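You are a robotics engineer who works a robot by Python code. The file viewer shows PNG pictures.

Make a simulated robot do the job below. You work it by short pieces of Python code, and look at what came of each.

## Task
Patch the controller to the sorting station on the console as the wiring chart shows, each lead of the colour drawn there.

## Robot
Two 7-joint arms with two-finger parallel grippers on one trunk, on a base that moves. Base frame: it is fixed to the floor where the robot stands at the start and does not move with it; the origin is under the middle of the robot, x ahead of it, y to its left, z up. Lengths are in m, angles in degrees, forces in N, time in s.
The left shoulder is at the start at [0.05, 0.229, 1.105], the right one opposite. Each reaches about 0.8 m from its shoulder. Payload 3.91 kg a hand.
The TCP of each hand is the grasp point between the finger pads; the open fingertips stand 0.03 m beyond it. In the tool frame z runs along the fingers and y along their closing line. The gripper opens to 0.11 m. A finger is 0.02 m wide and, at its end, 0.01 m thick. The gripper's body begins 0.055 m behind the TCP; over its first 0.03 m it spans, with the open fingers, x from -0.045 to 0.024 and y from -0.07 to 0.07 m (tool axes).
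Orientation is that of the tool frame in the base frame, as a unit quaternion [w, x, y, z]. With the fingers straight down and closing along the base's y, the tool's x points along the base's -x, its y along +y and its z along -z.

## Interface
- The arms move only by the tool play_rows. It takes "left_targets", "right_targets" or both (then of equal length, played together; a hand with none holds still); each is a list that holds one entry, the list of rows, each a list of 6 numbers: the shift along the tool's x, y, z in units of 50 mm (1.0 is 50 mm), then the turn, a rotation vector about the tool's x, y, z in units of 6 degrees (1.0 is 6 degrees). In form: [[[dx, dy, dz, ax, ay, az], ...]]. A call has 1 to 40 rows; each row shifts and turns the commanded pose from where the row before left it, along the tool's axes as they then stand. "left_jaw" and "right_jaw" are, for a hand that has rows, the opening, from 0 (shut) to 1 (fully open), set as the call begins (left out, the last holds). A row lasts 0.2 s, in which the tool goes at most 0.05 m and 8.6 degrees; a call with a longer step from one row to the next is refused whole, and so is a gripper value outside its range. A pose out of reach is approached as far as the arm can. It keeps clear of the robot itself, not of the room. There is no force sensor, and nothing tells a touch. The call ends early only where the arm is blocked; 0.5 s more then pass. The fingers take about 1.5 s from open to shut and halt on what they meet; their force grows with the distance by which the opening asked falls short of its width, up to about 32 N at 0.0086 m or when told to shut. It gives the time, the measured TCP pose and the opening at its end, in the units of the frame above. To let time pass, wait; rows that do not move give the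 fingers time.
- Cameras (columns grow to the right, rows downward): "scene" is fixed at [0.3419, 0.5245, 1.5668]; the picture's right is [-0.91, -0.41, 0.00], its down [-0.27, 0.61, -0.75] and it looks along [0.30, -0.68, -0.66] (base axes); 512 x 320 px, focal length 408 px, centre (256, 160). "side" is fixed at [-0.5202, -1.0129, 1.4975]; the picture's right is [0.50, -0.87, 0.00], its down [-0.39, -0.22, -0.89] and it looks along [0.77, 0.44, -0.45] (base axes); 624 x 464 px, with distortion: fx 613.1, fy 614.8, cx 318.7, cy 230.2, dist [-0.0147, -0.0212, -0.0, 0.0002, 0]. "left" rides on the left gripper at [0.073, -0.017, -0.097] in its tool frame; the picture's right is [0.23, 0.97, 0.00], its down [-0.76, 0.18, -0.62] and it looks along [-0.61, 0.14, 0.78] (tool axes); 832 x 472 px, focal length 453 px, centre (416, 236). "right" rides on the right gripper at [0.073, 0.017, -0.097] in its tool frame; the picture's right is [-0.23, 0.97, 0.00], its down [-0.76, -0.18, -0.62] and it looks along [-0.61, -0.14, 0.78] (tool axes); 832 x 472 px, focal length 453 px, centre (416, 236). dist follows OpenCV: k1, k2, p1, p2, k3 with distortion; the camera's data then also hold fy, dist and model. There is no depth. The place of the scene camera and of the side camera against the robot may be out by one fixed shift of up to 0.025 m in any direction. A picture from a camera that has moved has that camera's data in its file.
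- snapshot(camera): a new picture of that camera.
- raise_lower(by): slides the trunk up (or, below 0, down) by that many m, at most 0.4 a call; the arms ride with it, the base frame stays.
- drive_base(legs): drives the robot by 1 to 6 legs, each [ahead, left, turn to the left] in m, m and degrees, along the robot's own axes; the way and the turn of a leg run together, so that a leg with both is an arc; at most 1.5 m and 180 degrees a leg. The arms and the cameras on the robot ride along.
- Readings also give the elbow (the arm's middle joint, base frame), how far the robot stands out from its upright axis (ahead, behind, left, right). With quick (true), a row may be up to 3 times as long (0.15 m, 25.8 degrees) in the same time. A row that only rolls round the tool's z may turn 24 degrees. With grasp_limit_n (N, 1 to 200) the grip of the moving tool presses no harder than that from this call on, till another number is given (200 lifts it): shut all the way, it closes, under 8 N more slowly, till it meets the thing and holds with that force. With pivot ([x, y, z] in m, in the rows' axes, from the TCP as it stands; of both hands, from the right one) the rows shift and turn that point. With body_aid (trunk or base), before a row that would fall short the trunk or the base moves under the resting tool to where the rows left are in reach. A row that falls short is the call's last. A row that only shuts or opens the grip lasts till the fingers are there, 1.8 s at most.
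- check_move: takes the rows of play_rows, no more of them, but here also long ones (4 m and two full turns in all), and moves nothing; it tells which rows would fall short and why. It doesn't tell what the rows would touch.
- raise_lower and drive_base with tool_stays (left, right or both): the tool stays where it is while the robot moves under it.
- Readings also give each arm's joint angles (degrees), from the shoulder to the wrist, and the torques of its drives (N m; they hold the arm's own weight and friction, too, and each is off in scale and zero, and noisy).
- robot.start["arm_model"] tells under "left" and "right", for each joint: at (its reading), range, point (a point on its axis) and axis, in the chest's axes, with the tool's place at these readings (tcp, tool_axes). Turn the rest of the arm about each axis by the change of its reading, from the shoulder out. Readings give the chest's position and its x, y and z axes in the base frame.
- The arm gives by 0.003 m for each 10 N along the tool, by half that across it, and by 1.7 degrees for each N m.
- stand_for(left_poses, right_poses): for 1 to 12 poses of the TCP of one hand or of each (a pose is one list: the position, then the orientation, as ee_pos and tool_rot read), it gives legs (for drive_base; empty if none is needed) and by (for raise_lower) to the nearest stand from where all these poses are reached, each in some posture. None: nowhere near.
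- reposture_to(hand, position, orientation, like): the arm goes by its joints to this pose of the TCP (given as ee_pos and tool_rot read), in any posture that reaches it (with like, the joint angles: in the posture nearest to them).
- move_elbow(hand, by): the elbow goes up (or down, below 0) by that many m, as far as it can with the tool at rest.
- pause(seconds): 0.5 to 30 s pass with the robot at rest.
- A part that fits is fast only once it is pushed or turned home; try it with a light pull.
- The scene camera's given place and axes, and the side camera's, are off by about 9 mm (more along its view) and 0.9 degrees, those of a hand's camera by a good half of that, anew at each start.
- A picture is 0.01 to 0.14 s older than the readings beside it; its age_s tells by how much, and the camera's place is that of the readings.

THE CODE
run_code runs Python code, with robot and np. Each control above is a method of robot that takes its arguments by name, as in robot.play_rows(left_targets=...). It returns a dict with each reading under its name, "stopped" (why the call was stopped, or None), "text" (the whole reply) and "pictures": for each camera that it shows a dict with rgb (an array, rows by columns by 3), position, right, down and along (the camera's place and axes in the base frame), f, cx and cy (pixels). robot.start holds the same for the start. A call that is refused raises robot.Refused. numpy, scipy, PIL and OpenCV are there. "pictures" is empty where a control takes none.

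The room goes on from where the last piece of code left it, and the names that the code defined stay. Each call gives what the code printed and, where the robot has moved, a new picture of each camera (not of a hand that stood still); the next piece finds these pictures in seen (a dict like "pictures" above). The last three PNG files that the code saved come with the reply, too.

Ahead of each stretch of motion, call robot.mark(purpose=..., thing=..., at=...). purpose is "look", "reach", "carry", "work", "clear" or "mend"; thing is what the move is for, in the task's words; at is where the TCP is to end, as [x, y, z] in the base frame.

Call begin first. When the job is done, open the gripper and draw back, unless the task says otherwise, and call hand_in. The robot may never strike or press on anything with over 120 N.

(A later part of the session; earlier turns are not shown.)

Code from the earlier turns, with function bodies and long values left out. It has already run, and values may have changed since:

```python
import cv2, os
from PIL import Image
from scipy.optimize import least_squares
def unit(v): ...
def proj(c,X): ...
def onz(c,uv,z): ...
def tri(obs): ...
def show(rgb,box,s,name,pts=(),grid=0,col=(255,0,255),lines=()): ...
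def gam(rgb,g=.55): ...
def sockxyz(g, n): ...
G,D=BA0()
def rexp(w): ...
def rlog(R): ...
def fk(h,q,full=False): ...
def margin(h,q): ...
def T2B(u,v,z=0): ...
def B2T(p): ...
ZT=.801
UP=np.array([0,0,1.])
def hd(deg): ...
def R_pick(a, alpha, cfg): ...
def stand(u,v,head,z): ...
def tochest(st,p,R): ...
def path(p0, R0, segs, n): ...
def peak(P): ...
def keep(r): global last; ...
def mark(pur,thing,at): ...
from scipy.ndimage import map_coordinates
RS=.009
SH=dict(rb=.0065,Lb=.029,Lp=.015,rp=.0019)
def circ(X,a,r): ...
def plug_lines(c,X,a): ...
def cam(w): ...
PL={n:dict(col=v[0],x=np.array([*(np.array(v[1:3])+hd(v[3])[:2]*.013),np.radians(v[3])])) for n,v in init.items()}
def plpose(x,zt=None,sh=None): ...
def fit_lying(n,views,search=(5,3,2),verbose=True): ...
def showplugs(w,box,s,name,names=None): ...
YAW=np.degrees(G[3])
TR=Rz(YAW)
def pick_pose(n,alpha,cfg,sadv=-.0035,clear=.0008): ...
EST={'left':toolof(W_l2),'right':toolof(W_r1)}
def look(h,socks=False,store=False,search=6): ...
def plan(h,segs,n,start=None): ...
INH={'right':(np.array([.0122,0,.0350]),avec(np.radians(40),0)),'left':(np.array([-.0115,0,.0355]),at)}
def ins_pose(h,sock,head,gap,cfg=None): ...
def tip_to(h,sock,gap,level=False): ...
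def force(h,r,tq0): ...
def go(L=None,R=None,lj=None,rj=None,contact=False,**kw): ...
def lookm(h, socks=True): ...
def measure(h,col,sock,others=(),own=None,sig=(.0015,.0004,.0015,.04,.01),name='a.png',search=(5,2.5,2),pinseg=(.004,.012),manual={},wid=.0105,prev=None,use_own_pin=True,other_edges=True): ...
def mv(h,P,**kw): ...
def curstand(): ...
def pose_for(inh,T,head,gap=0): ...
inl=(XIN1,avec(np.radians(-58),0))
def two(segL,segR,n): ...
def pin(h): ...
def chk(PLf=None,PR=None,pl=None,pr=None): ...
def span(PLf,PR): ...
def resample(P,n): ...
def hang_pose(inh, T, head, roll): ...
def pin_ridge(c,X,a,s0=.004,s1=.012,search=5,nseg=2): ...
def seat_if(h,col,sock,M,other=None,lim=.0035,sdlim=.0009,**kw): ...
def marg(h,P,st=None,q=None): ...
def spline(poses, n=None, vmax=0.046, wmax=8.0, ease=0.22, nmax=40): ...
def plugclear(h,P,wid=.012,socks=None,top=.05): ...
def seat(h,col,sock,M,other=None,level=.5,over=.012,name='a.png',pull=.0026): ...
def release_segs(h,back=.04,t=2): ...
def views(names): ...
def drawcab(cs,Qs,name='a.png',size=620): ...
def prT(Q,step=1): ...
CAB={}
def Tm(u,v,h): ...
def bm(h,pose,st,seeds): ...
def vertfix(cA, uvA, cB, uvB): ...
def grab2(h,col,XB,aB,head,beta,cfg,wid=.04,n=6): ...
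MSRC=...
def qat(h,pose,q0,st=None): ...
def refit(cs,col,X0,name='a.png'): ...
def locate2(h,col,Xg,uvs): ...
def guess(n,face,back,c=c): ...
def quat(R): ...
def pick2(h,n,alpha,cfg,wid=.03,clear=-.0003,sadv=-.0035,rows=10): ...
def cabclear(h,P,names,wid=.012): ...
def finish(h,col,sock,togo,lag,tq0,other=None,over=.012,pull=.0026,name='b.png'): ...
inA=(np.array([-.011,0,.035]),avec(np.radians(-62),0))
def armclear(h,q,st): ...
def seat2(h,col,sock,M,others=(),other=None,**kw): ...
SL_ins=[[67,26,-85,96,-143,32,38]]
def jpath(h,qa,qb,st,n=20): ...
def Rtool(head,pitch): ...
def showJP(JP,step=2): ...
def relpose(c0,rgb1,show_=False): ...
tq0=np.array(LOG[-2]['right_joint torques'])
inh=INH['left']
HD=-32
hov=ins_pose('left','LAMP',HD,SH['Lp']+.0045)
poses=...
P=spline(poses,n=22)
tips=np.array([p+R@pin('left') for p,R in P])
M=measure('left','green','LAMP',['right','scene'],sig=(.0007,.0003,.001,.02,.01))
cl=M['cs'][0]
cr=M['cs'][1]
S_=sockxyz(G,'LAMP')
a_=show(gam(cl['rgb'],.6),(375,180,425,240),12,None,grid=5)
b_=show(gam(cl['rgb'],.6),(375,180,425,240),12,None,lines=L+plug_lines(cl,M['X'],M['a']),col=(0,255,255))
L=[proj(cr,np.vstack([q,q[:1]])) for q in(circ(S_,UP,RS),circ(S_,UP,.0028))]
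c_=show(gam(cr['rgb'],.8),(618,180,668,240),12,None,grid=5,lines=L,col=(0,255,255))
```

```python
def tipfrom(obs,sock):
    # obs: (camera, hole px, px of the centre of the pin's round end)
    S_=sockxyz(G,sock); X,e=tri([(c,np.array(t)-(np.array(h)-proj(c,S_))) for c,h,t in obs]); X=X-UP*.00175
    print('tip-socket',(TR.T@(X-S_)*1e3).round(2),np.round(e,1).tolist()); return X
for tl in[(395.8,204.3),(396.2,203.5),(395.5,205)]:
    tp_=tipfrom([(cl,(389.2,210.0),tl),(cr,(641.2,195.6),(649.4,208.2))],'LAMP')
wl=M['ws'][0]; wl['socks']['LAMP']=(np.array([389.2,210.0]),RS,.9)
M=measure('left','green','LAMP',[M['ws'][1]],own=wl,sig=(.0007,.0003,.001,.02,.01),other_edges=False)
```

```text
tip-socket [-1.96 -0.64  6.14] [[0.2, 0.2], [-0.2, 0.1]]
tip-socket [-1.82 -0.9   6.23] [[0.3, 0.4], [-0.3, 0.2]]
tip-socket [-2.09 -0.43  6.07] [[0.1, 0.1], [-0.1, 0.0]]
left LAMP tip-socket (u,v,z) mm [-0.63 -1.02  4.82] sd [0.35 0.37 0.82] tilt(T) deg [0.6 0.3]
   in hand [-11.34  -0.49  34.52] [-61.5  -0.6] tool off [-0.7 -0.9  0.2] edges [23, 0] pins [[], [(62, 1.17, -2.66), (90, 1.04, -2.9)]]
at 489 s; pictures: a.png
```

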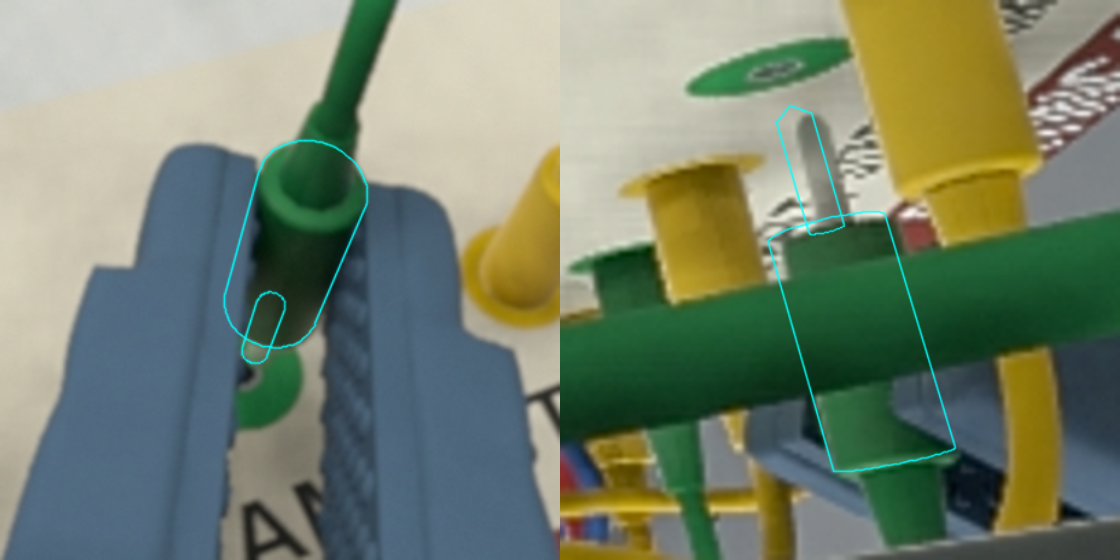

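```python
def settip(h,tip):
    p,R=EST[h]; EST[h]=(tip-R@pin(h),R)
S_=sockxyz(G,'LAMP'); settip('left',S_+TR@np.array([-.00196,-.00064,.00614]))
p1,R1=tip_to('left','LAMP',.002); mark('work','green plug into LAMP',p1-UP*(SH['Lp']+.002))
r=mv('left',plan('left',[(p1,R1,0,3)],3),contact=True)
wl=look('left'); wr=look('right'); cl2=relpose(cl,wl['c']['rgb']) if False else None
a_=show(gam(wl['c']['rgb'],.6),(375,180,425,240),12,None,grid=5); c_=show(gam(wr['c']['rgb'],.8),(618,180,668,240),12,None,grid=5)
Image.fromarray(np.hstack([a_,c_])).save('a.png')
```

```text
left t 489.8 off mm [ 2.1 -0.4 -1.4] deg [ 0.03  0.07 -0.16] w 0.0104 q [70.9, 43.7, -90.2, 109.4, -151.4, 29.6, 51.0] chest z 1.1074
at 490 s; pictures: scene, left, side, a.png
```

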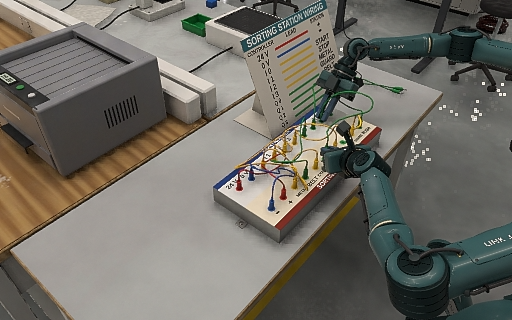

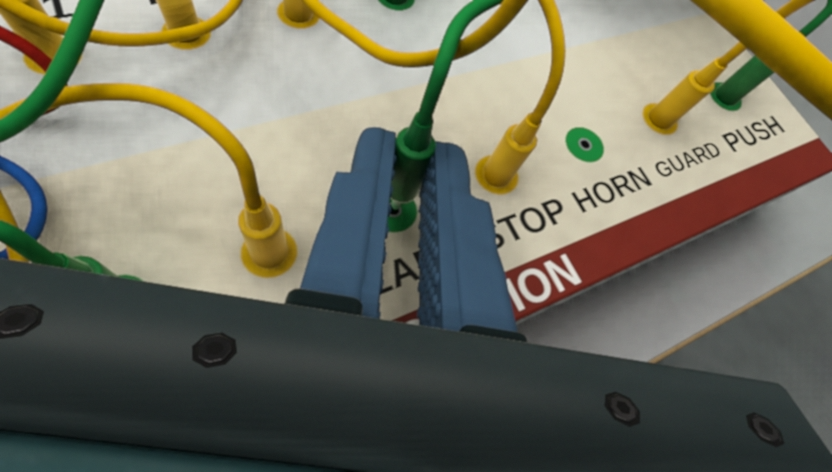

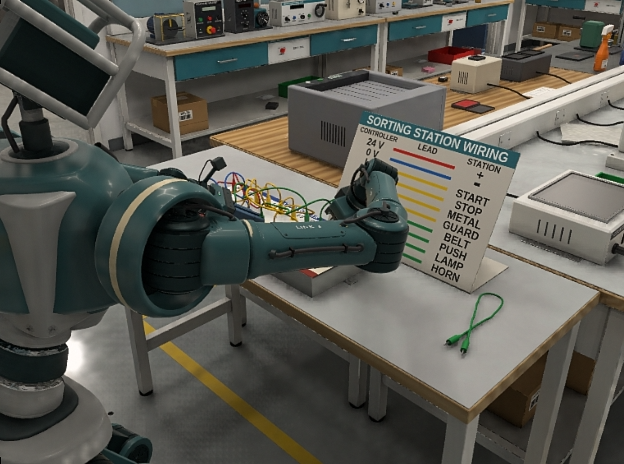

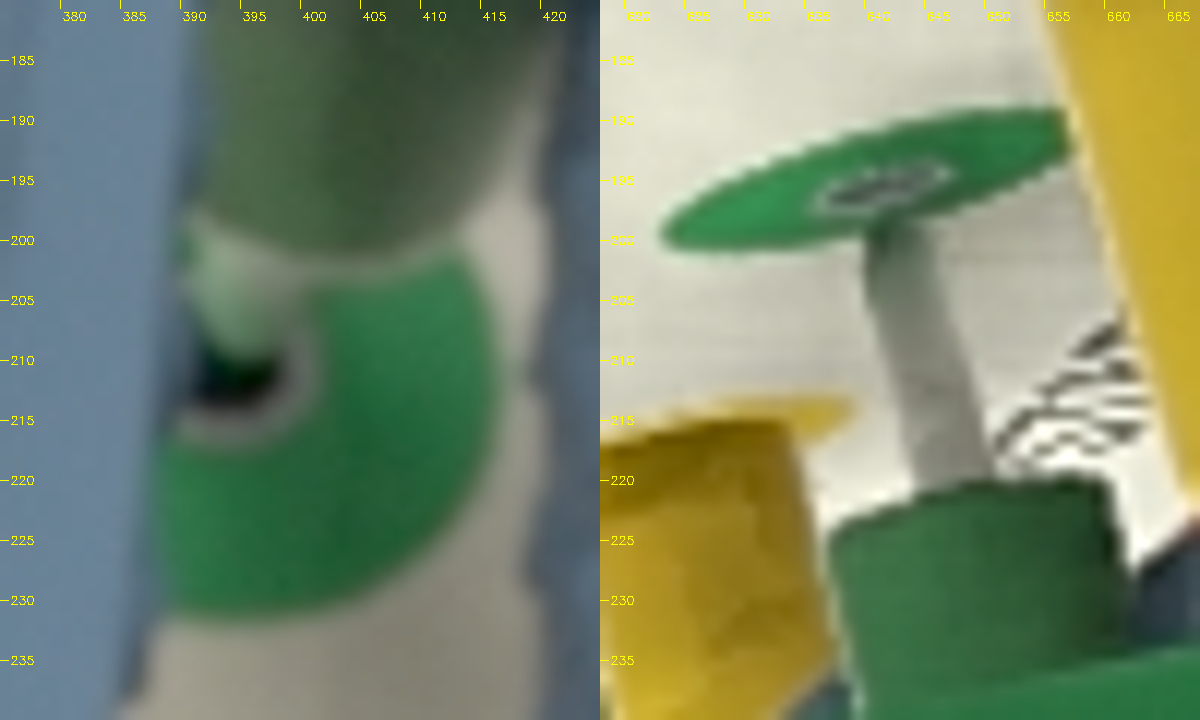

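```python
tp_=tipfrom([(cl,(393.3,210.0),(395.6,204.6)),(cr,(641.2,195.6),(642.9,201.5))],'LAMP')
if np.linalg.norm((tp_-S_)[:2])<.001:
    settip('left',tp_); Mx=dict(tp=EST['left'],inh=INH['left'])
    ok=seat('left','green','LAMP',Mx,'right',level=0,name='b.png'); print(ok)
```

```text
tip-socket [ 0.23 -0.56  1.84] [[0.2, 0.2], [-0.2, 0.1]]
left t 491.0 off mm [1.3 0.1 0.2] deg [-0.12 -0.04 -0.23] w 0.0104 q [69.8, 43.7, -89.9, 108.8, -152.2, 28.9, 51.0] chest z 1.1074
 in the mouth: lag mm 1.4 force [ 1.3 -0.1 -2.2]
left t 492.4 off mm [ 1.2  0.9 11. ] deg [-0.9  -1.32 -0.36] w 0.0104 q [63.8, 43.5, -85.3, 107.9, -154.9, 28.0, 48.5] chest z 1.1084
 pressed: left to go mm 0.2 force [ -0.7  -1.3 -17.3]
   left sees ['HORN'] mean shift px [-2.8  0.9]
left LAMP gap mm 0.2 lateral [0.69 0.06] by ['HORN'] cost 5.1
left t 493.6 off mm [ 1.3 -0.2 -4. ] deg [-0.02  0.2  -0.24] w 0.0104 q [65.6, 43.3, -86.4, 108.1, -151.5, 29.3, 47.3] chest z 1.1079
 pulled to 2.0 : rise mm -1.0 force [1.2 1.9 2.3]
   left sees ['HORN'] mean shift px [-2.  1.]
left LAMP gap mm -0.04 lateral [0.67 0.01] by ['HORN'] cost 4.7
   right sees ['LAMP', 'HORN'] mean shift px [6.9 1.3]
True
at 494 s; pictures: scene, left, side, b.png
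```

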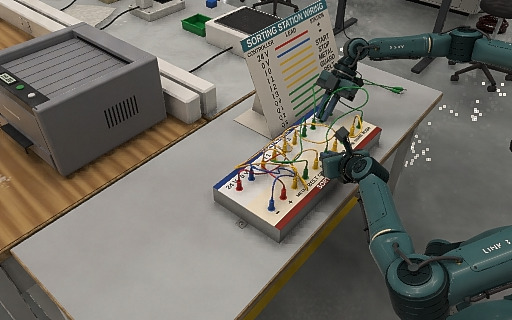

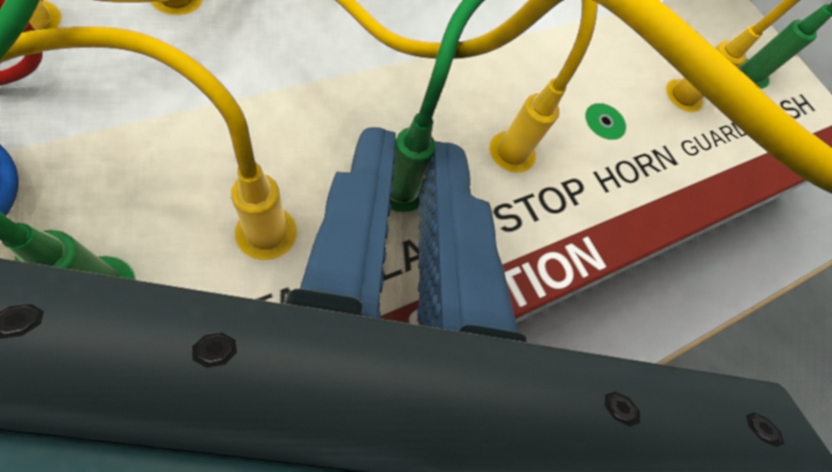

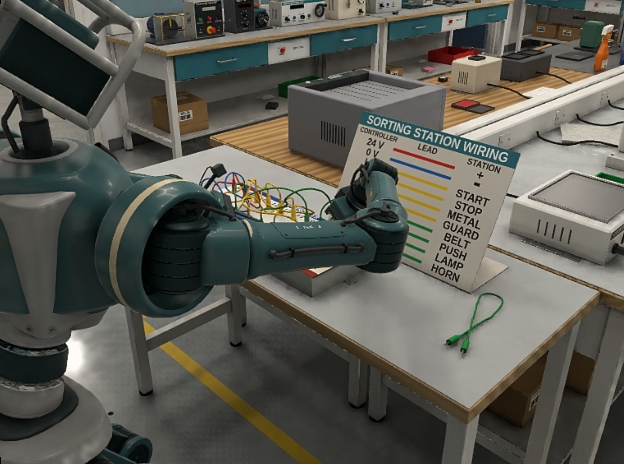

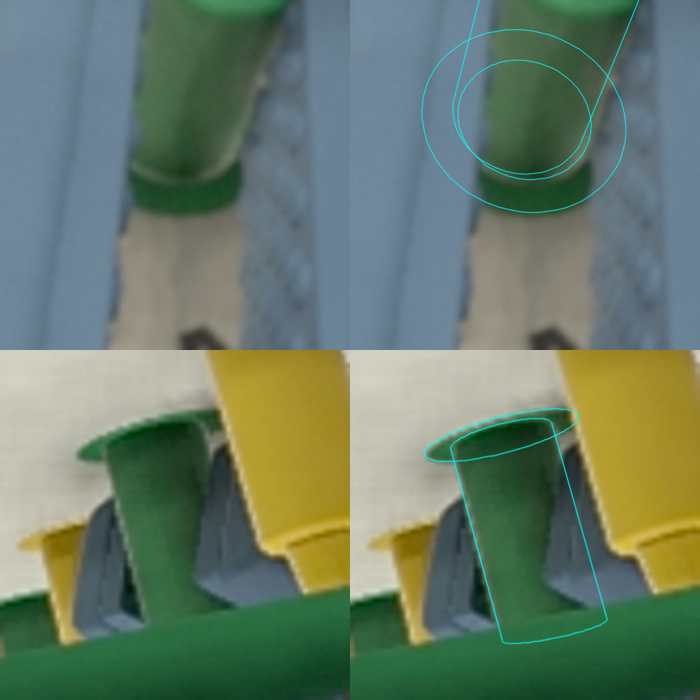

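```python
w=lookm('right'); c=cam(w); acc=[w['c']['rgb'].astype(float)]+[robot.snapshot(camera='right')['pictures']['right']['rgb'].astype(float) for i in range(7)]
avg=np.mean(acc,0)
import itertools
def profile(s,dpx):
    S_=sockxyz(G,s); toc=c['t']-S_; el=np.arcsin(unit(toc)[2]); f=unit(toc*[1,1,0]); rs=np.arange(2,13,.25)/1e3; out=[]
    for ang in np.radians([-15,0,15]):
        uv=proj(c,S_+rs[:,None]*(rexp(UP*ang)@f))+dpx
        out.append(np.stack([map_coordinates(avg[...,k],[uv[:,1]-.5,uv[:,0]-.5],order=3,mode='nearest') for k in range(3)],1))
    return rs*1e3,np.mean(out,0),np.degrees(el)
im=np.full((700,1500,3),255,np.uint8)
for i,s in enumerate(['Q2','GUARD','STOP','LAMP']):
    rs,pr,el=profile(s,np.array([-2.,-1.3])); print(s,'elev',round(el,1),'dist',np.linalg.norm(c['t']-sockxyz(G,s)).round(3))
    x0=(i%2)*750; y0=(i//2)*350
    for k,col_ in enumerate([(255,0,0),(0,160,0),(0,0,255)]):
        cv2.polylines(im,[np.stack([x0+(rs-2)*65+10,y0+330-pr[:,k]*1.5],1).astype(np.int32)],False,col_,1,cv2.LINE_AA)
    for r_ in range(2,13): cv2.line(im,(x0+(r_-2)*65+10,y0+20),(x0+(r_-2)*65+10,y0+330),(200,200,200),1); cv2.putText(im,str(r_),(x0+(r_-2)*65+12,y0+345),0,.4,(0,0,0),1)
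    cv2.putText(im,s,(x0+20,y0+20),0,.6,(0,0,0),1)
Image.fromarray(im).save('a.png')
Image.fromarray(gam(avg.astype(np.uint8),.7)).resize((1664,944),Image.BICUBIC).save('b.png')
```

```text
right sees ['Q3', 'HORN'] mean shift px [-2.3 -2. ]
Q2 elev 29.6 dist 0.137
GUARD elev 26.2 dist 0.154
STOP elev 17.0 dist 0.231
LAMP elev 14.4 dist 0.273
at 494 s; pictures: a.png, b.png
```

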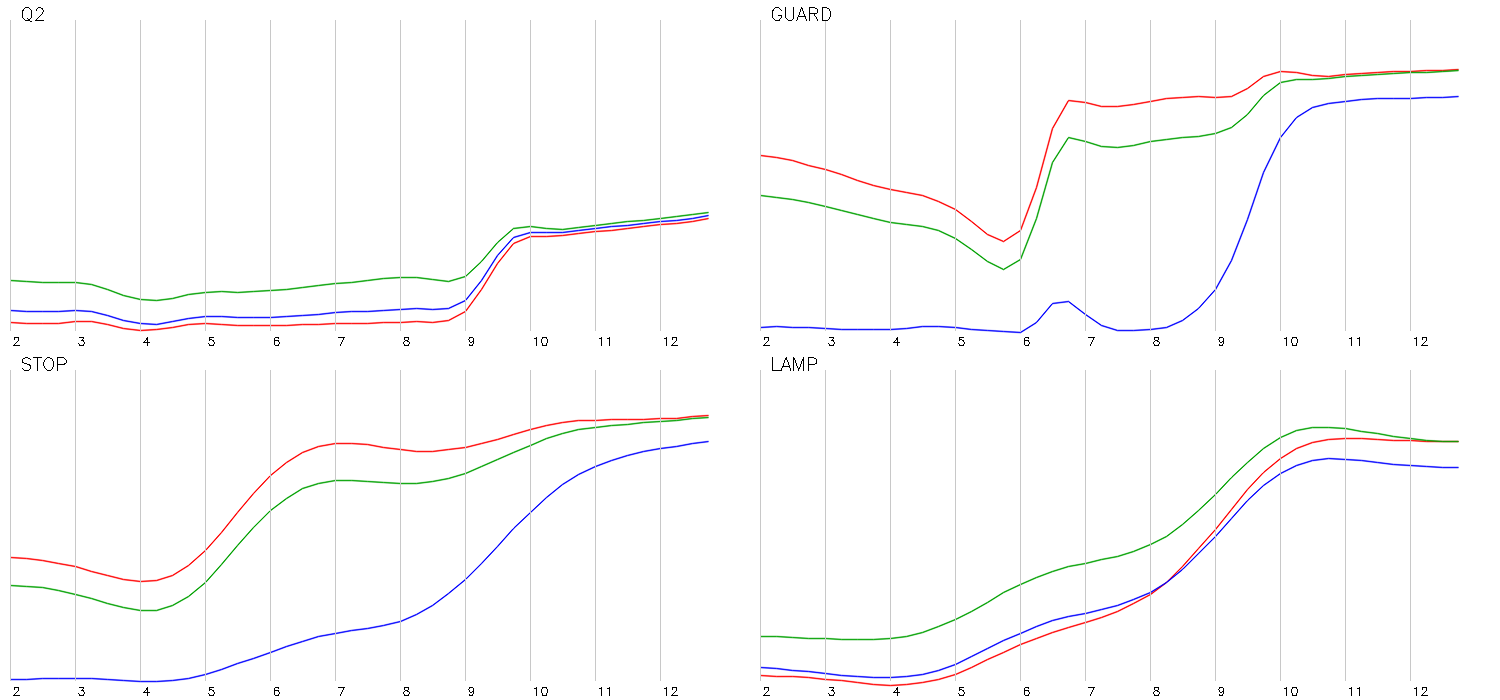

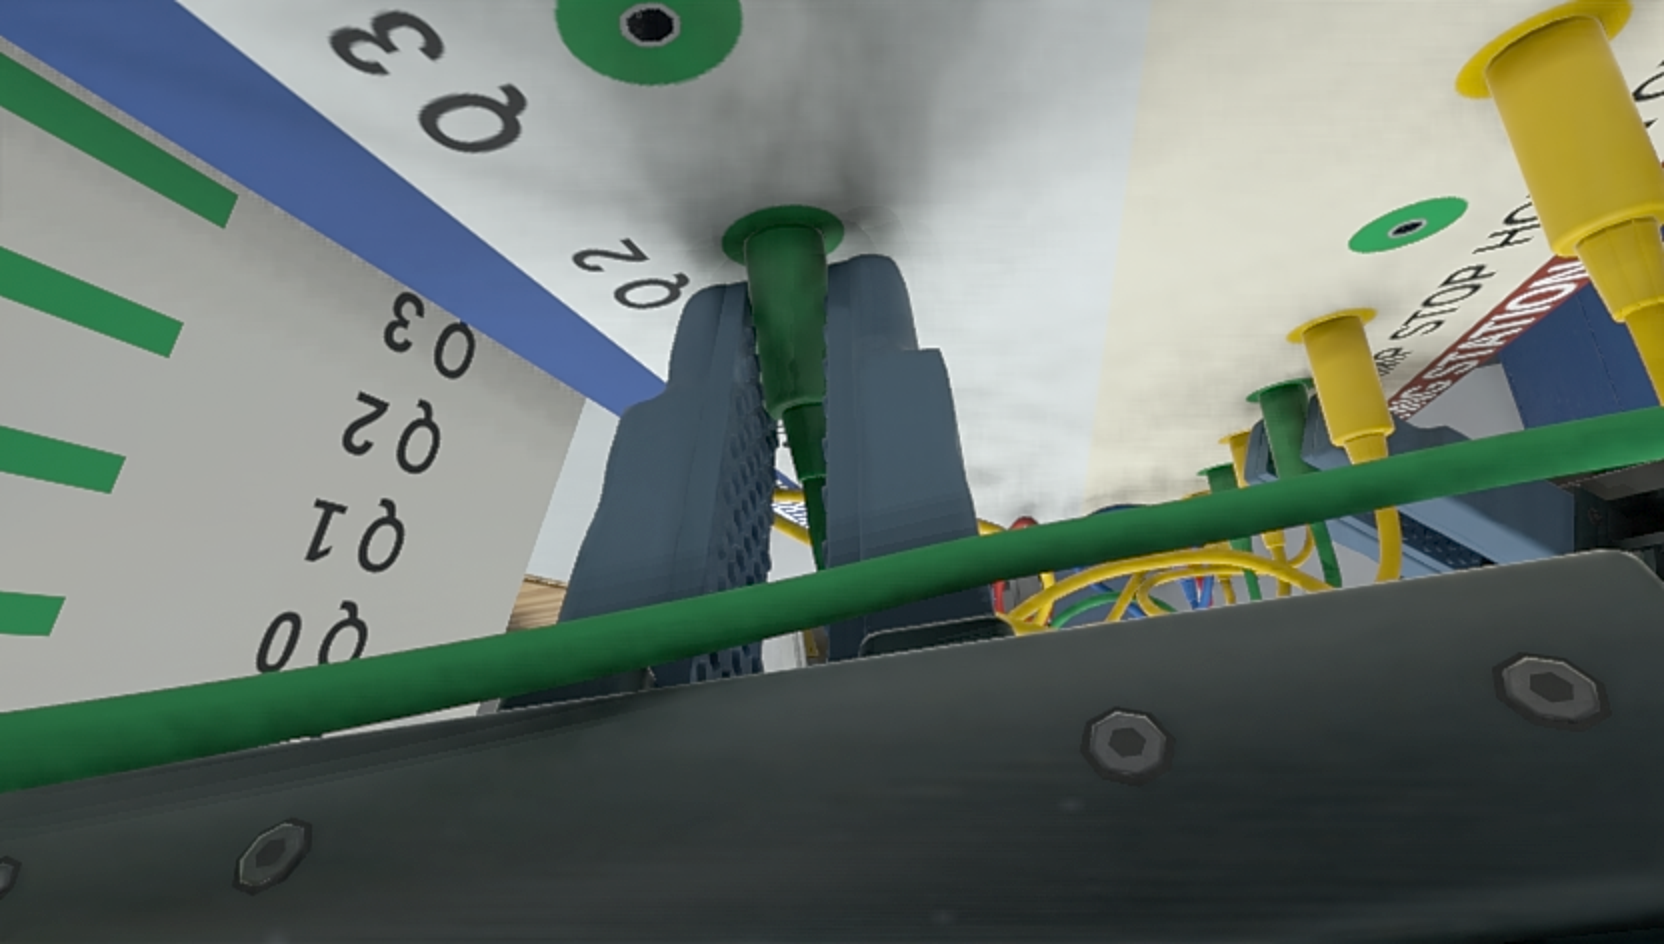

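```python
p,R=EST['right']; z0=last['right_ee_pos'][2]; sh=TR@np.array([-.0004,-.0005,0])
mark('work','green plug into Q2',p-UP*.002)
P=plan('right',[(p+sh-UP*.0165,None,0,4),(p+sh+UP*.0005,None,5.5,9)],9)
r=mv('right',P,contact=True); print('z change',round((r['right_ee_pos'][2]-z0)*1e3,1),force('right',r,tq0))
avg0=avg; w=lookm('right'); avg=np.mean([robot.snapshot(camera='right')['pictures']['right']['rgb'].astype(float) for i in range(6)],0)
b=(356,95,428,155)
Image.fromarray(np.hstack([show(gam(avg0.astype(np.uint8),.5),b,10,None,grid=5),show(gam(avg.astype(np.uint8),.5),b,10,None,grid=5)])).save('a.png')
```

```text
right t 495.6 off mm [ 2.4  2.  -3.1] deg [-0.01 -0.03 -0.35] w 0.0101 q [77.4, 33.4, -80.9, 65.3, -72.6, 61.4, 129.6] chest z 1.1077
z change -0.3 [-2.6  0.8  1.3]
   right sees ['Q3', 'HORN'] mean shift px [-0.4  1.7]
at 496 s; pictures: scene, side, a.png
```

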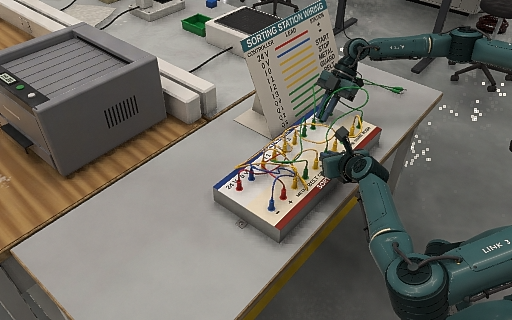

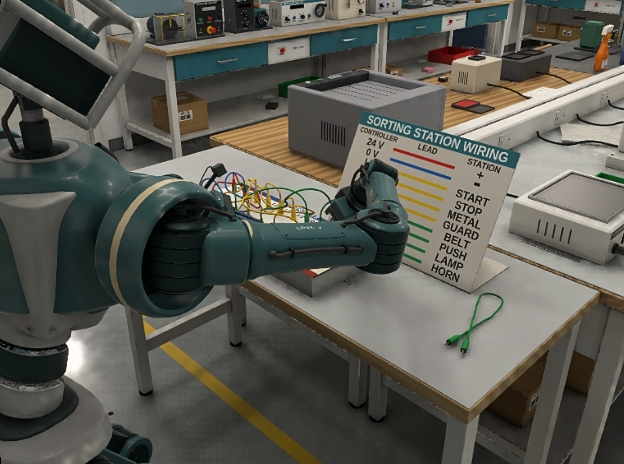

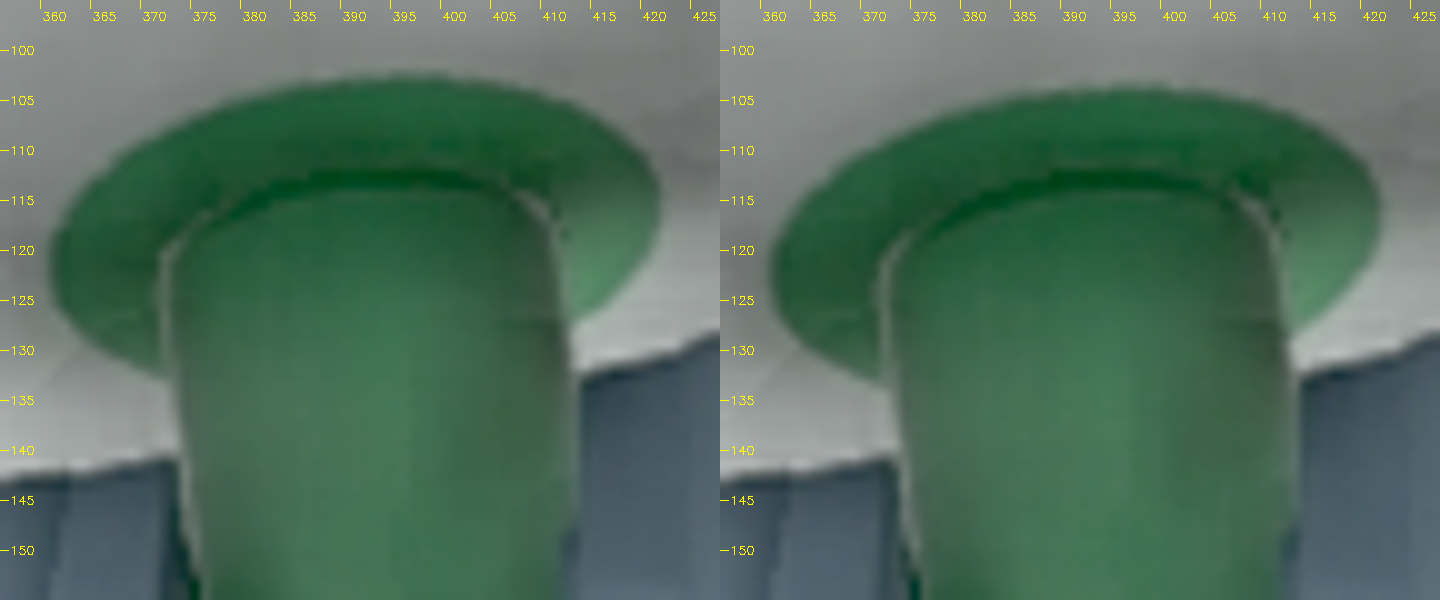

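```python
wsd=look('side'); wsc=look('scene')
A=np.mean([robot.snapshot(camera='side')['pictures']['side']['rgb'].astype(float) for i in range(6)],0).astype(np.uint8); wsd['c']['rgb']=A
B=np.mean([robot.snapshot(camera='scene')['pictures']['scene']['rgb'].astype(float) for i in range(6)],0).astype(np.uint8); wsc['c']['rgb']=B
a_=show(A,(435,285,515,365),11,None,grid=10); b_=show(B,(340,55,420,135),11,None,grid=10)
Image.fromarray(np.hstack([a_,b_])).save('a.png'); print([(n,PL[n]['col']) for n in PL if n.startswith('G')])
```

```text
[('GL1a', 'green'), ('GL1b', 'green'), ('GL2a', 'green'), ('GL2b', 'green'), ('GL3a', 'green'), ('GL3b', 'green'), ('GRa', 'green'), ('GRb', 'green')]
at 496 s; pictures: a.png
```

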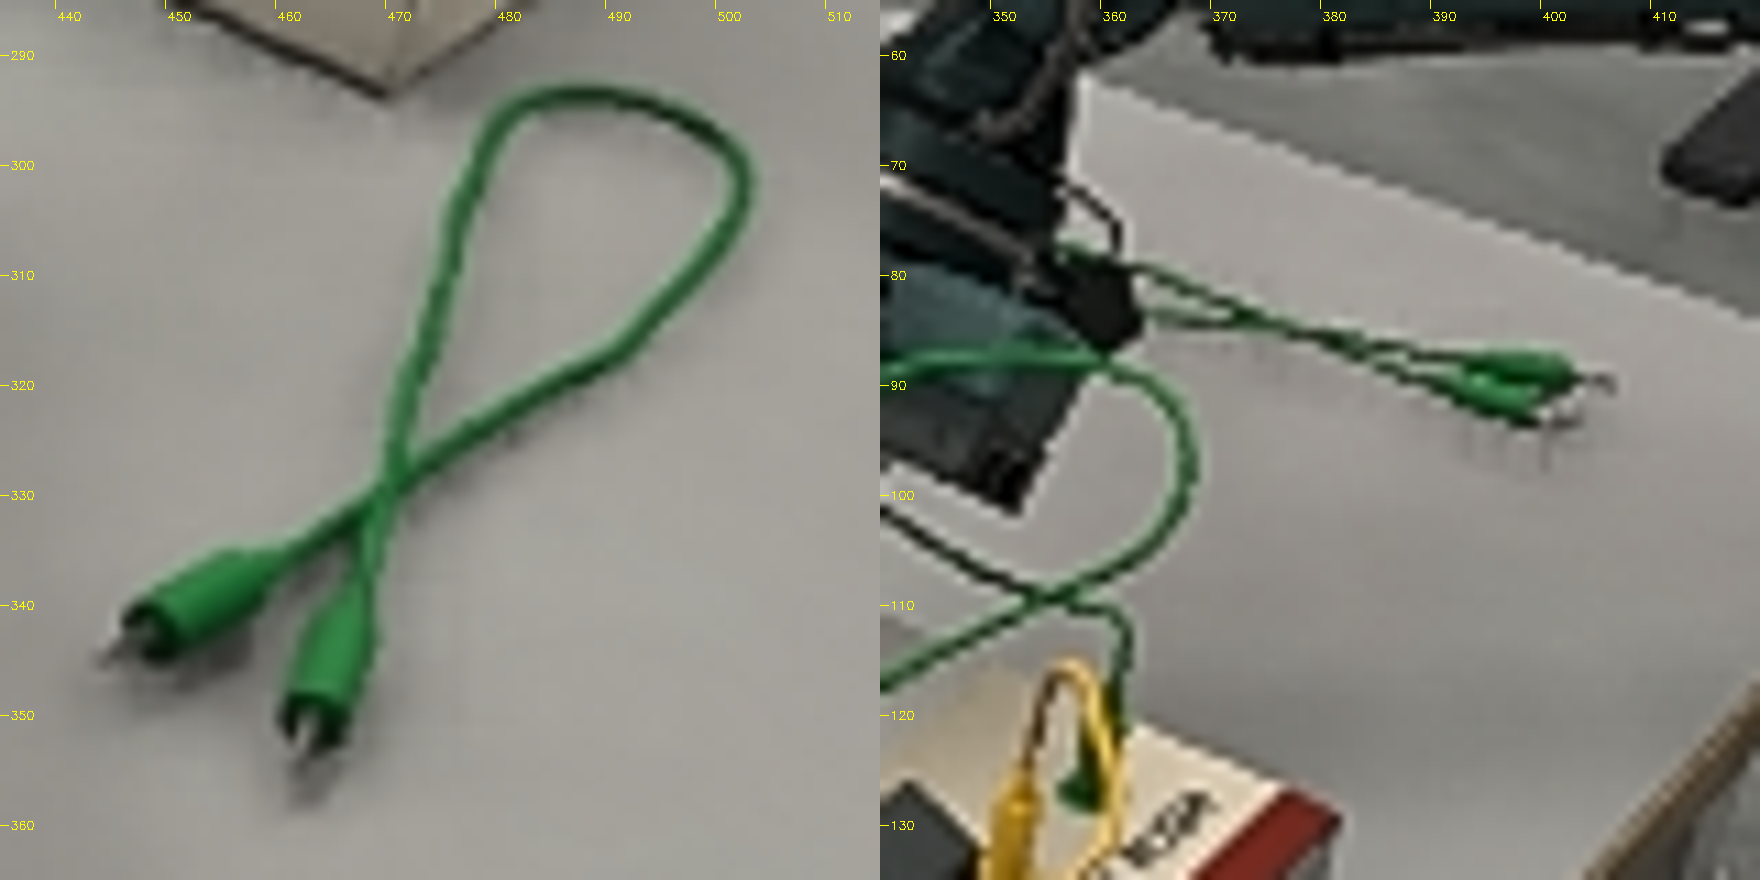

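```python
cS=cam(wsd)
guess('GRa',(448.5,342.3),(456.5,337.5),cS); guess('GRb',(463.5,350.3),(466.3,342.5),cS)
for n in['GRa','GRb']:
    fit_lying(n,[wsd]); X,a=plpose(PL[n]['x']); print(n,B2T(X).round(4),round(np.degrees(PL[n]['x'][2])-YAW,1)%360)
a_=showplugs(wsd,(438,328,478,363),20,None,names=['GRa','GRb']); b_=showplugs(wsc,(380,72,420,107),20,None,names=['GRa','GRb'])
Image.fromarray(np.hstack([a_,b_])).save('a.png')
print([B2T(onz(cS,q,ZT+.002)).round(3)[:2].tolist() for q in[(470,329.5),(476,305),(481,295),(488,293.5),(498,296),(503,302),(491,317.5)]])
Image.fromarray(np.hstack([show(B,(230,70,390,200),6,None,grid=10),cv2.resize(show(A,(230,150,370,250),7,None,grid=10),(1092,780))])).save('b.png')
```

```text
GRa [ 0.3674 -0.7808] 158.6 moved [-1.1 -0.6] [(24, 0.14)]
GRa [-0.0345 -0.5296  0.8062] 174.3
GRb [ 0.3599 -0.8112] -173.7 moved [ 0.3 -0.1] [(24, 0.17)]
GRb [-0.0336 -0.561   0.8062] 202.0
[[0.033, -0.532], [0.113, -0.494], [0.152, -0.481], [0.167, -0.488], [0.174, -0.508], [0.162, -0.527], [0.096, -0.539]]
at 496 s; pictures: a.png
```

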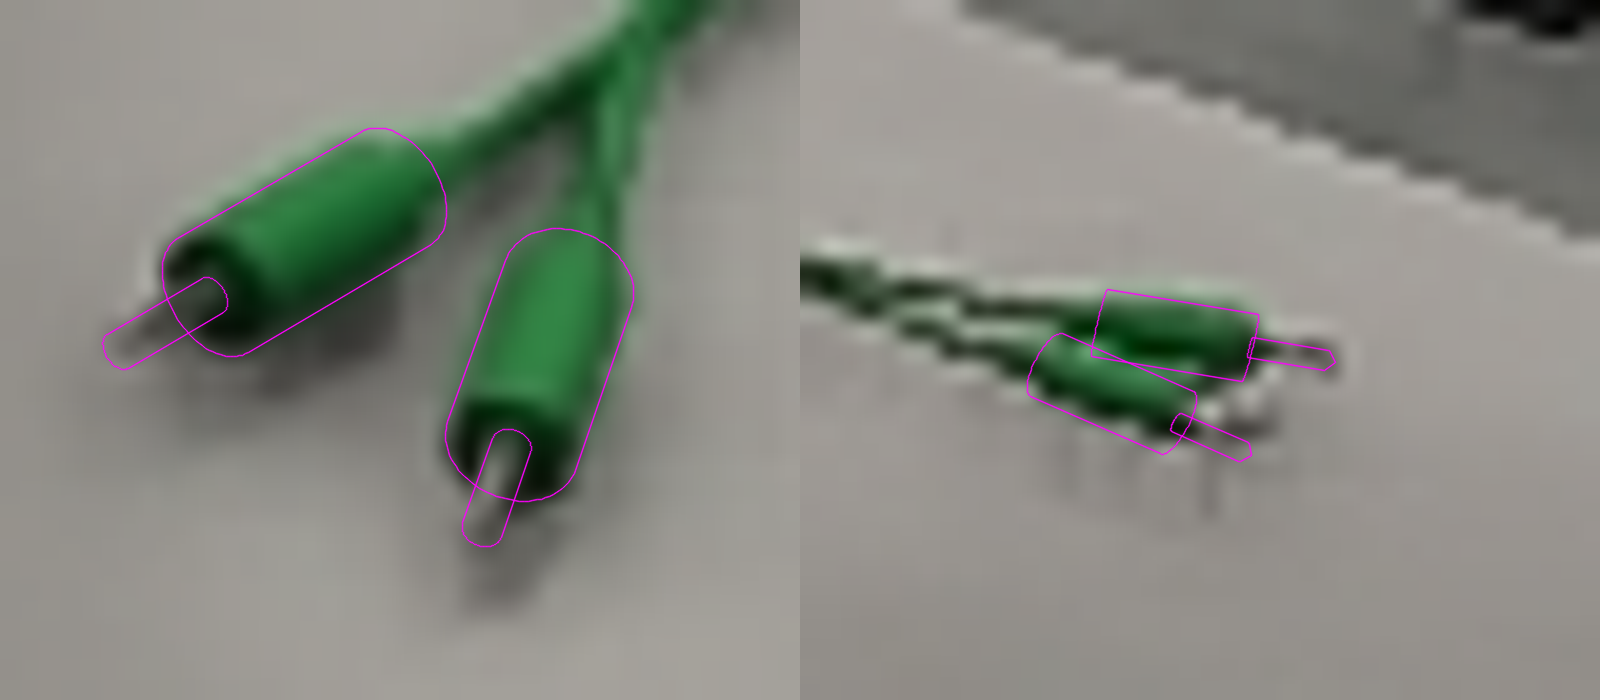

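```python
inR1=(np.array([-.011,0,.035]),inA[1])
pgR=pick_pose('GRb',28,1,clear=-.0005,sadv=-.003)
SR1=[[80,35,-95,45,-90,95,-10]]; SR1i=[[78,35,-80,65,-45,70,-50]]
def qel(h,pose,q0,st,zel):
    # posture with the elbow near a given height
    q=np.radians(q0); p,R=tochest(st,*pose)
    def f(q):
        o=fk(h,q,True); return np.r_[(o[0]-p)*100,rlog(o[1]@R.T)*10,((st[0]+st[1]@o[3][3])[2]-zel)*3]
    o=least_squares(f,q); return np.degrees(o.x).round().astype(int).tolist(),round(margin(h,o.x))
print('LAMP check',qel('left',EST['left'],SL_ins[0],curstand(),last['left_elbow'][2]),last['left_elbow'])
for st_ in[(-.578,-.166,12),(-.58,-.22,12),(-.58,-.26,12),(-.58,-.24,17)]:
    st=stand(*st_,1.107); print(st_)
    print('  pick',qat('right',pgR,SR1[0],st),' pre',qat('right',(pgR[0]+UP*.1,pgR[1]),SR1[0],st))
    print('  Q3',[qat('right',pose_for(inR1,'Q3',h_),SR1i[0],st) for h_ in(80,90)])
    print('  hang',qat('right',pose_for(inR1,T2B(-.13,-.19,1.31),60),[110,30,-70,80,-70,60,-40],st))
    print('  HORN',[qel('left',pose_for(inl,'HORN',h_),SL_ins[0],st,.99) for h_ in(-32,-38,-43)])
    print('  grab',qel('left',pose_for(inl,T2B(-.13,-.15,.97),-38),SL_ins[0],st,1.03))
```

```text
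LAMP check ([66, 43, -86, 109, -152, 30, 48], 12) [0.2394, 0.1252, 1.0104]
(-0.578, -0.166, 12)
  pick ([83, 46, -101, 43, -88, 102, -14], 0.0, 13)  pre ([98, 49, -110, 49, -83, 110, -12], 0.0, 5)
  Q3 [([64, 48, -73, 72, -47, 47, -74], 0.0, 68), ([65, 42, -71, 59, -44, 62, -84], 0.0, 53)]
  hang ([124, 53, -68, 104, -70, 70, 18], 0.0, 40)
  HORN [([65, 27, -85, 104, -154, 44, 51], 10), ([65, 28, -83, 103, -145, 38, 39], 19), ([65, 29, -82, 101, -135, 35, 27], 29)]
  grab ([73, 27, -75, 123, -140, 62, 49], 21)
(-0.58, -0.22, 12)
  pick ([84, 43, -103, 48, -84, 102, -6], 0.0, 13)  pre ([99, 46, -111, 53, -78, 110, -5], 0.0, 5)
  Q3 [([65, 41, -75, 71, -50, 43, -69], 0.0, 64), ([67, 36, -72, 58, -47, 58, -80], 0.0, 56)]
  hang ([125, 45, -70, 102, -75, 67, 23], 0.0, 42)
  HORN [([63, 35, -81, 106, -147, 40, 42], 17), ([63, 36, -79, 104, -136, 35, 28], 28), ([62, 36, -78, 101, -125, 32, 14], 39)]
  grab ([71, 37, -72, 126, -134, 57, 42], 18)
(-0.58, -0.26, 12)
  pick ([85, 41, -104, 51, -82, 102, -1], 0.0, 13)  pre ([99, 42, -112, 56, -75, 109, 1], 0.0, 6)
  Q3 [([67, 36, -76, 69, -53, 40, -66], 0.0, 59), ([68, 31, -73, 56, -48, 55, -78], 0.0, 54)]
  hang ([125, 39, -72, 99, -79, 65, 27], 0.0, 45)
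  HORN [([61, 41, -77, 106, -141, 36, 34], 23), ([60, 41, -76, 104, -128, 33, 18], 36), ([60, 41, -74, 101, -115, 32, 3], 43)]
  grab ([69, 45, -68, 127, -129, 54, 35], 17)
(-0.58, -0.24, 17)
  pick ([84, 52, -102, 58, -84, 102, 0], 0.0, 13)  pre ([101, 54, -111, 62, -78, 110, 1], 0.0, 5)
  Q3 [([64, 48, -75, 76, -51, 39, -66], 0.0, 68), ([65, 43, -72, 65, -46, 53, -78], 0.0, 62)]
  hang ([126, 47, -70, 104, -78, 70, 28], 0.0, 40)
  HORN [([64, 31, -81, 101, -141, 37, 34], 23), ([64, 32, -80, 99, -128, 33, 19], 36), ([64, 32, -79, 96, -116, 32, 4], 48)]
  grab ([72, 35, -72, 122, -130, 54, 36], 22)
at 496 s; pictures: none, as the robot has not moved
```

```python
pl_,Rl_=EST['left']; pr_,Rr_=EST['right']
X,a=plpose(PL['GRb']['x']); preR=(pgR[0]+UP*.075-pgR[1][:,2]*.0,R_pick(a,24,1))
waitL=pose_for(inl,T2B(-.12,-.17,.97)-hd(-35+YAW)*.075,-35)
print(B2T(waitL[0]),qel('left',waitL,SL_ins[0],curstand(),1.03))
segL=[(pl_-UP*.002,None,0,1),(pl_-UP*.002-Rl_[:,2]*.075,None,2.5,9),(waitL[0],waitL[1],7,22)]
p1=pr_-UP*.002-Rr_[:,2]*.035
segR=[(pr_-UP*.002,None,0,1),(p1,None,2.5,6.5),(p1+UP*.105-TR[:,1]*.04,None,4.5,12),(np.r_[preR[0][:2],p1[2]+.105],preR[1],9,28),(preR[0],None,19,30)]
PLf,PR=two(segL,segR,30)
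print(marg('left',PLf),marg('right',PR)); print(plugclear('left',PLf,.019),cabclear('left',PLf,['y0','y1','y3'],.019),plugclear('right',PR,.02),cabclear('right',PR[6:],['g1'],.02))
showJP(PR,3); chk(PLf,PR)
```

```text
[-0.1961 -0.1167  0.9989] ([72, 32, -76, 136, -145, 70, 58], 8)
(0.0, [14, 17, 19, 23, 20, 16, 12, 9, 8, 8, 8, 8, 8], [66, 30, -70, 136, -145, 73, 52]) (0.0081, [42, 43, 42, 41, 41, 35, 27, 13, 1, 0, 3, 8, 11], [98, 52, -112, 54, -81, 104, -10])
{'START': 7.1, 'BELT': 22.5, 'LAMP': 3.0, 'STOP': 20.5} {'y0': (13, 6), 'y1': (30, 0), 'y3': (43, 0)} {'Q1': 26.4, 'Q2': 2.7, 'PUSH': 25.2} {'g1': (6, 1)}
[ 0.048 -0.172  0.887] head 86 pitch -53
[ 0.048 -0.172  0.885] head 86 pitch -53
[ 0.047 -0.185  0.903] head 86 pitch -53
[ 0.046 -0.203  0.939] head 86 pitch -53
[ 0.046 -0.226  0.993] head 87 pitch -53
[ 0.043 -0.25   1.017] head 91 pitch -53
[ 0.038 -0.283  1.018] head 102 pitch -54
[ 0.028 -0.338  1.018] head 119 pitch -57
[ 0.016 -0.405  1.018] head 143 pitch -60
[ 0.005 -0.47   1.007] head 167 pitch -63
[-0.003 -0.517  0.976] head -173 pitch -65
[-0.008 -0.541  0.936] head -162 pitch -66
[-0.01  -0.551  0.912] head -158 pitch -66
left 38 rows {('finger', 'console'): (3.3, 2)}
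right 38 rows {('finger', 'console'): (5.0, 2)}
hands apart 0.128
every row is in reach
at 496 s; pictures: scene, side
```

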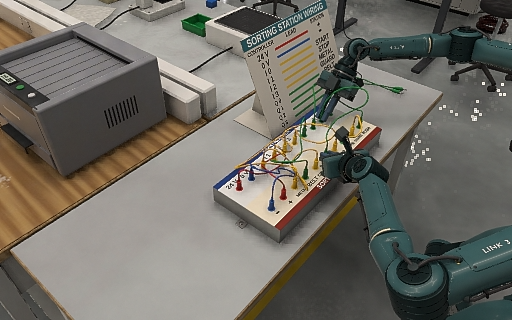

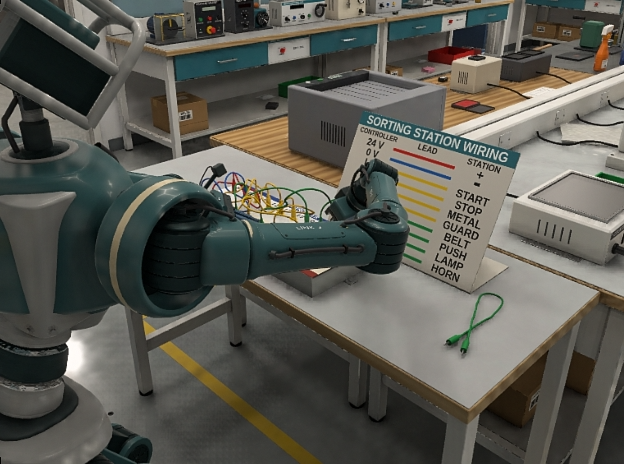

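```python
preR=(pgR[0]+UP*.075,R_pick(a,22,1))
waitL=pose_for(inl,T2B(-.10,-.20,.985)-hd(-35+YAW)*.07,-35)
segL=[(pl_-UP*.002,None,0,1),(pl_-UP*.002-Rl_[:,2]*.07,None,2.5,9),(waitL[0],waitL[1],7,24)]
Rmid=R_pick(hd(150+YAW),17,1)
Pa=plan('right',[(pr_-UP*.002,None,0,1),(p1,None,2.5,6.5)],7)
poses=[(pr_-UP*.002,Rr_),(p1,Rr_),(p1+UP*.085-TR[:,1]*.045,Rr_),(T2B(.04,-.31,1.0),R_pick(hd(108+YAW),30,1)),(T2B(.015,-.44,.965),Rmid),preR]
Ps=spline(poses,n=30,ease=.15); PR=[EST['right'],poses[0],poses[0]]+Ps[1:]; n=len(PR)-1; print(n)
PLf=path(*EST['left'],segL,n); print(peak(PLf))
print(marg('left',PLf),marg('right',PR)); print(plugclear('left',PLf,.019),cabclear('left',PLf,['y0','y1','y3','g1'],.019),plugclear('right',PR,.02),cabclear('right',PR[8:],['g1'],.02))
showJP(PR,3); okk=chk(PLf,PR)
```

```text
32
(np.float64(0.0213), np.float64(0.5))
(0.0, [14, 17, 20, 21, 19, 15, 14, 15, 15, 15, 15], [76, 24, -76, 129, -143, 70, 58]) (0.0, [42, 42, 40, 38, 23, 15, 13, 13, 11, 10, 11], [96, 54, -107, 57, -84, 104, -9])
{'START': 7.1, 'BELT': 22.5, 'LAMP': 3.0, 'STOP': 20.5} {'y0': (14, 4), 'y1': (30, 0), 'y3': (35, 17), 'g1': (128, 0)} {'Q1': 26.4, 'Q2': 2.7, 'PUSH': 25.2} {'g1': (24, 1)}
[ 0.048 -0.172  0.887] head 86 pitch -53
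[ 0.048 -0.176  0.889] head 86 pitch -53
[ 0.046 -0.211  0.952] head 86 pitch -53
[ 0.046 -0.255  0.999] head 89 pitch -54
[ 0.041 -0.306  1.   ] head 106 pitch -59
[ 0.033 -0.355  0.994] head 123 pitch -66
[ 0.023 -0.404  0.979] head 137 pitch -71
[ 0.014 -0.447  0.963] head 153 pitch -73
[ 0.006 -0.484  0.946] head 170 pitch -73
[-0.002 -0.519  0.928] head -174 pitch -70
[-0.008 -0.545  0.91 ] head -161 pitch -68
left 32 rows {('finger', 'console'): (3.3, 1)}
right 32 rows {('finger', 'console'): (5.0, 1)}
hands apart 0.128
every row is in reach
at 496 s; pictures: scene, side
```

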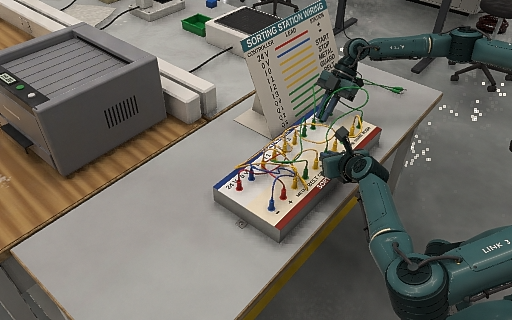

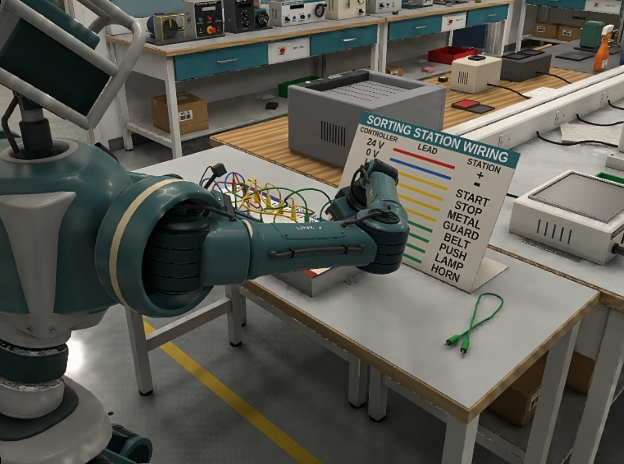

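```python
PR=[EST['right'],poses[0],poses[0],poses[0]]+Ps[1:]; n=len(PR)-1
segL=[(pl_-UP*.002,None,0,1),(pl_-UP*.002-Rl_[:,2]*.07,None,3,9.5),(waitL[0],waitL[1],7.5,25)]
PLf=path(*EST['left'],segL,n)
k=11
mark('clear','green plugs in Q2 and LAMP',PR[-1][0])
r=go(L=PLf,R=PR,lj=.019,rj=.0195)
```

```text
left t 503.4 off mm [ 1.6  1.2 -0.3] deg [-0.04 -0.39  0.08] w 0.0194 q [80.2, 25.5, -80.2, 129.0, -142.9, 67.5, 61.3] chest z 1.1083
right t 503.4 off mm [ 2.9  2.5 -2.8] deg [-0.08 -0.31 -0.26] w 0.0195 q [87.3, 54.4, -91.0, 56.2, -92.7, 108.1, -8.3] chest z 1.1083
at 503 s; pictures: scene, right, left, side
```

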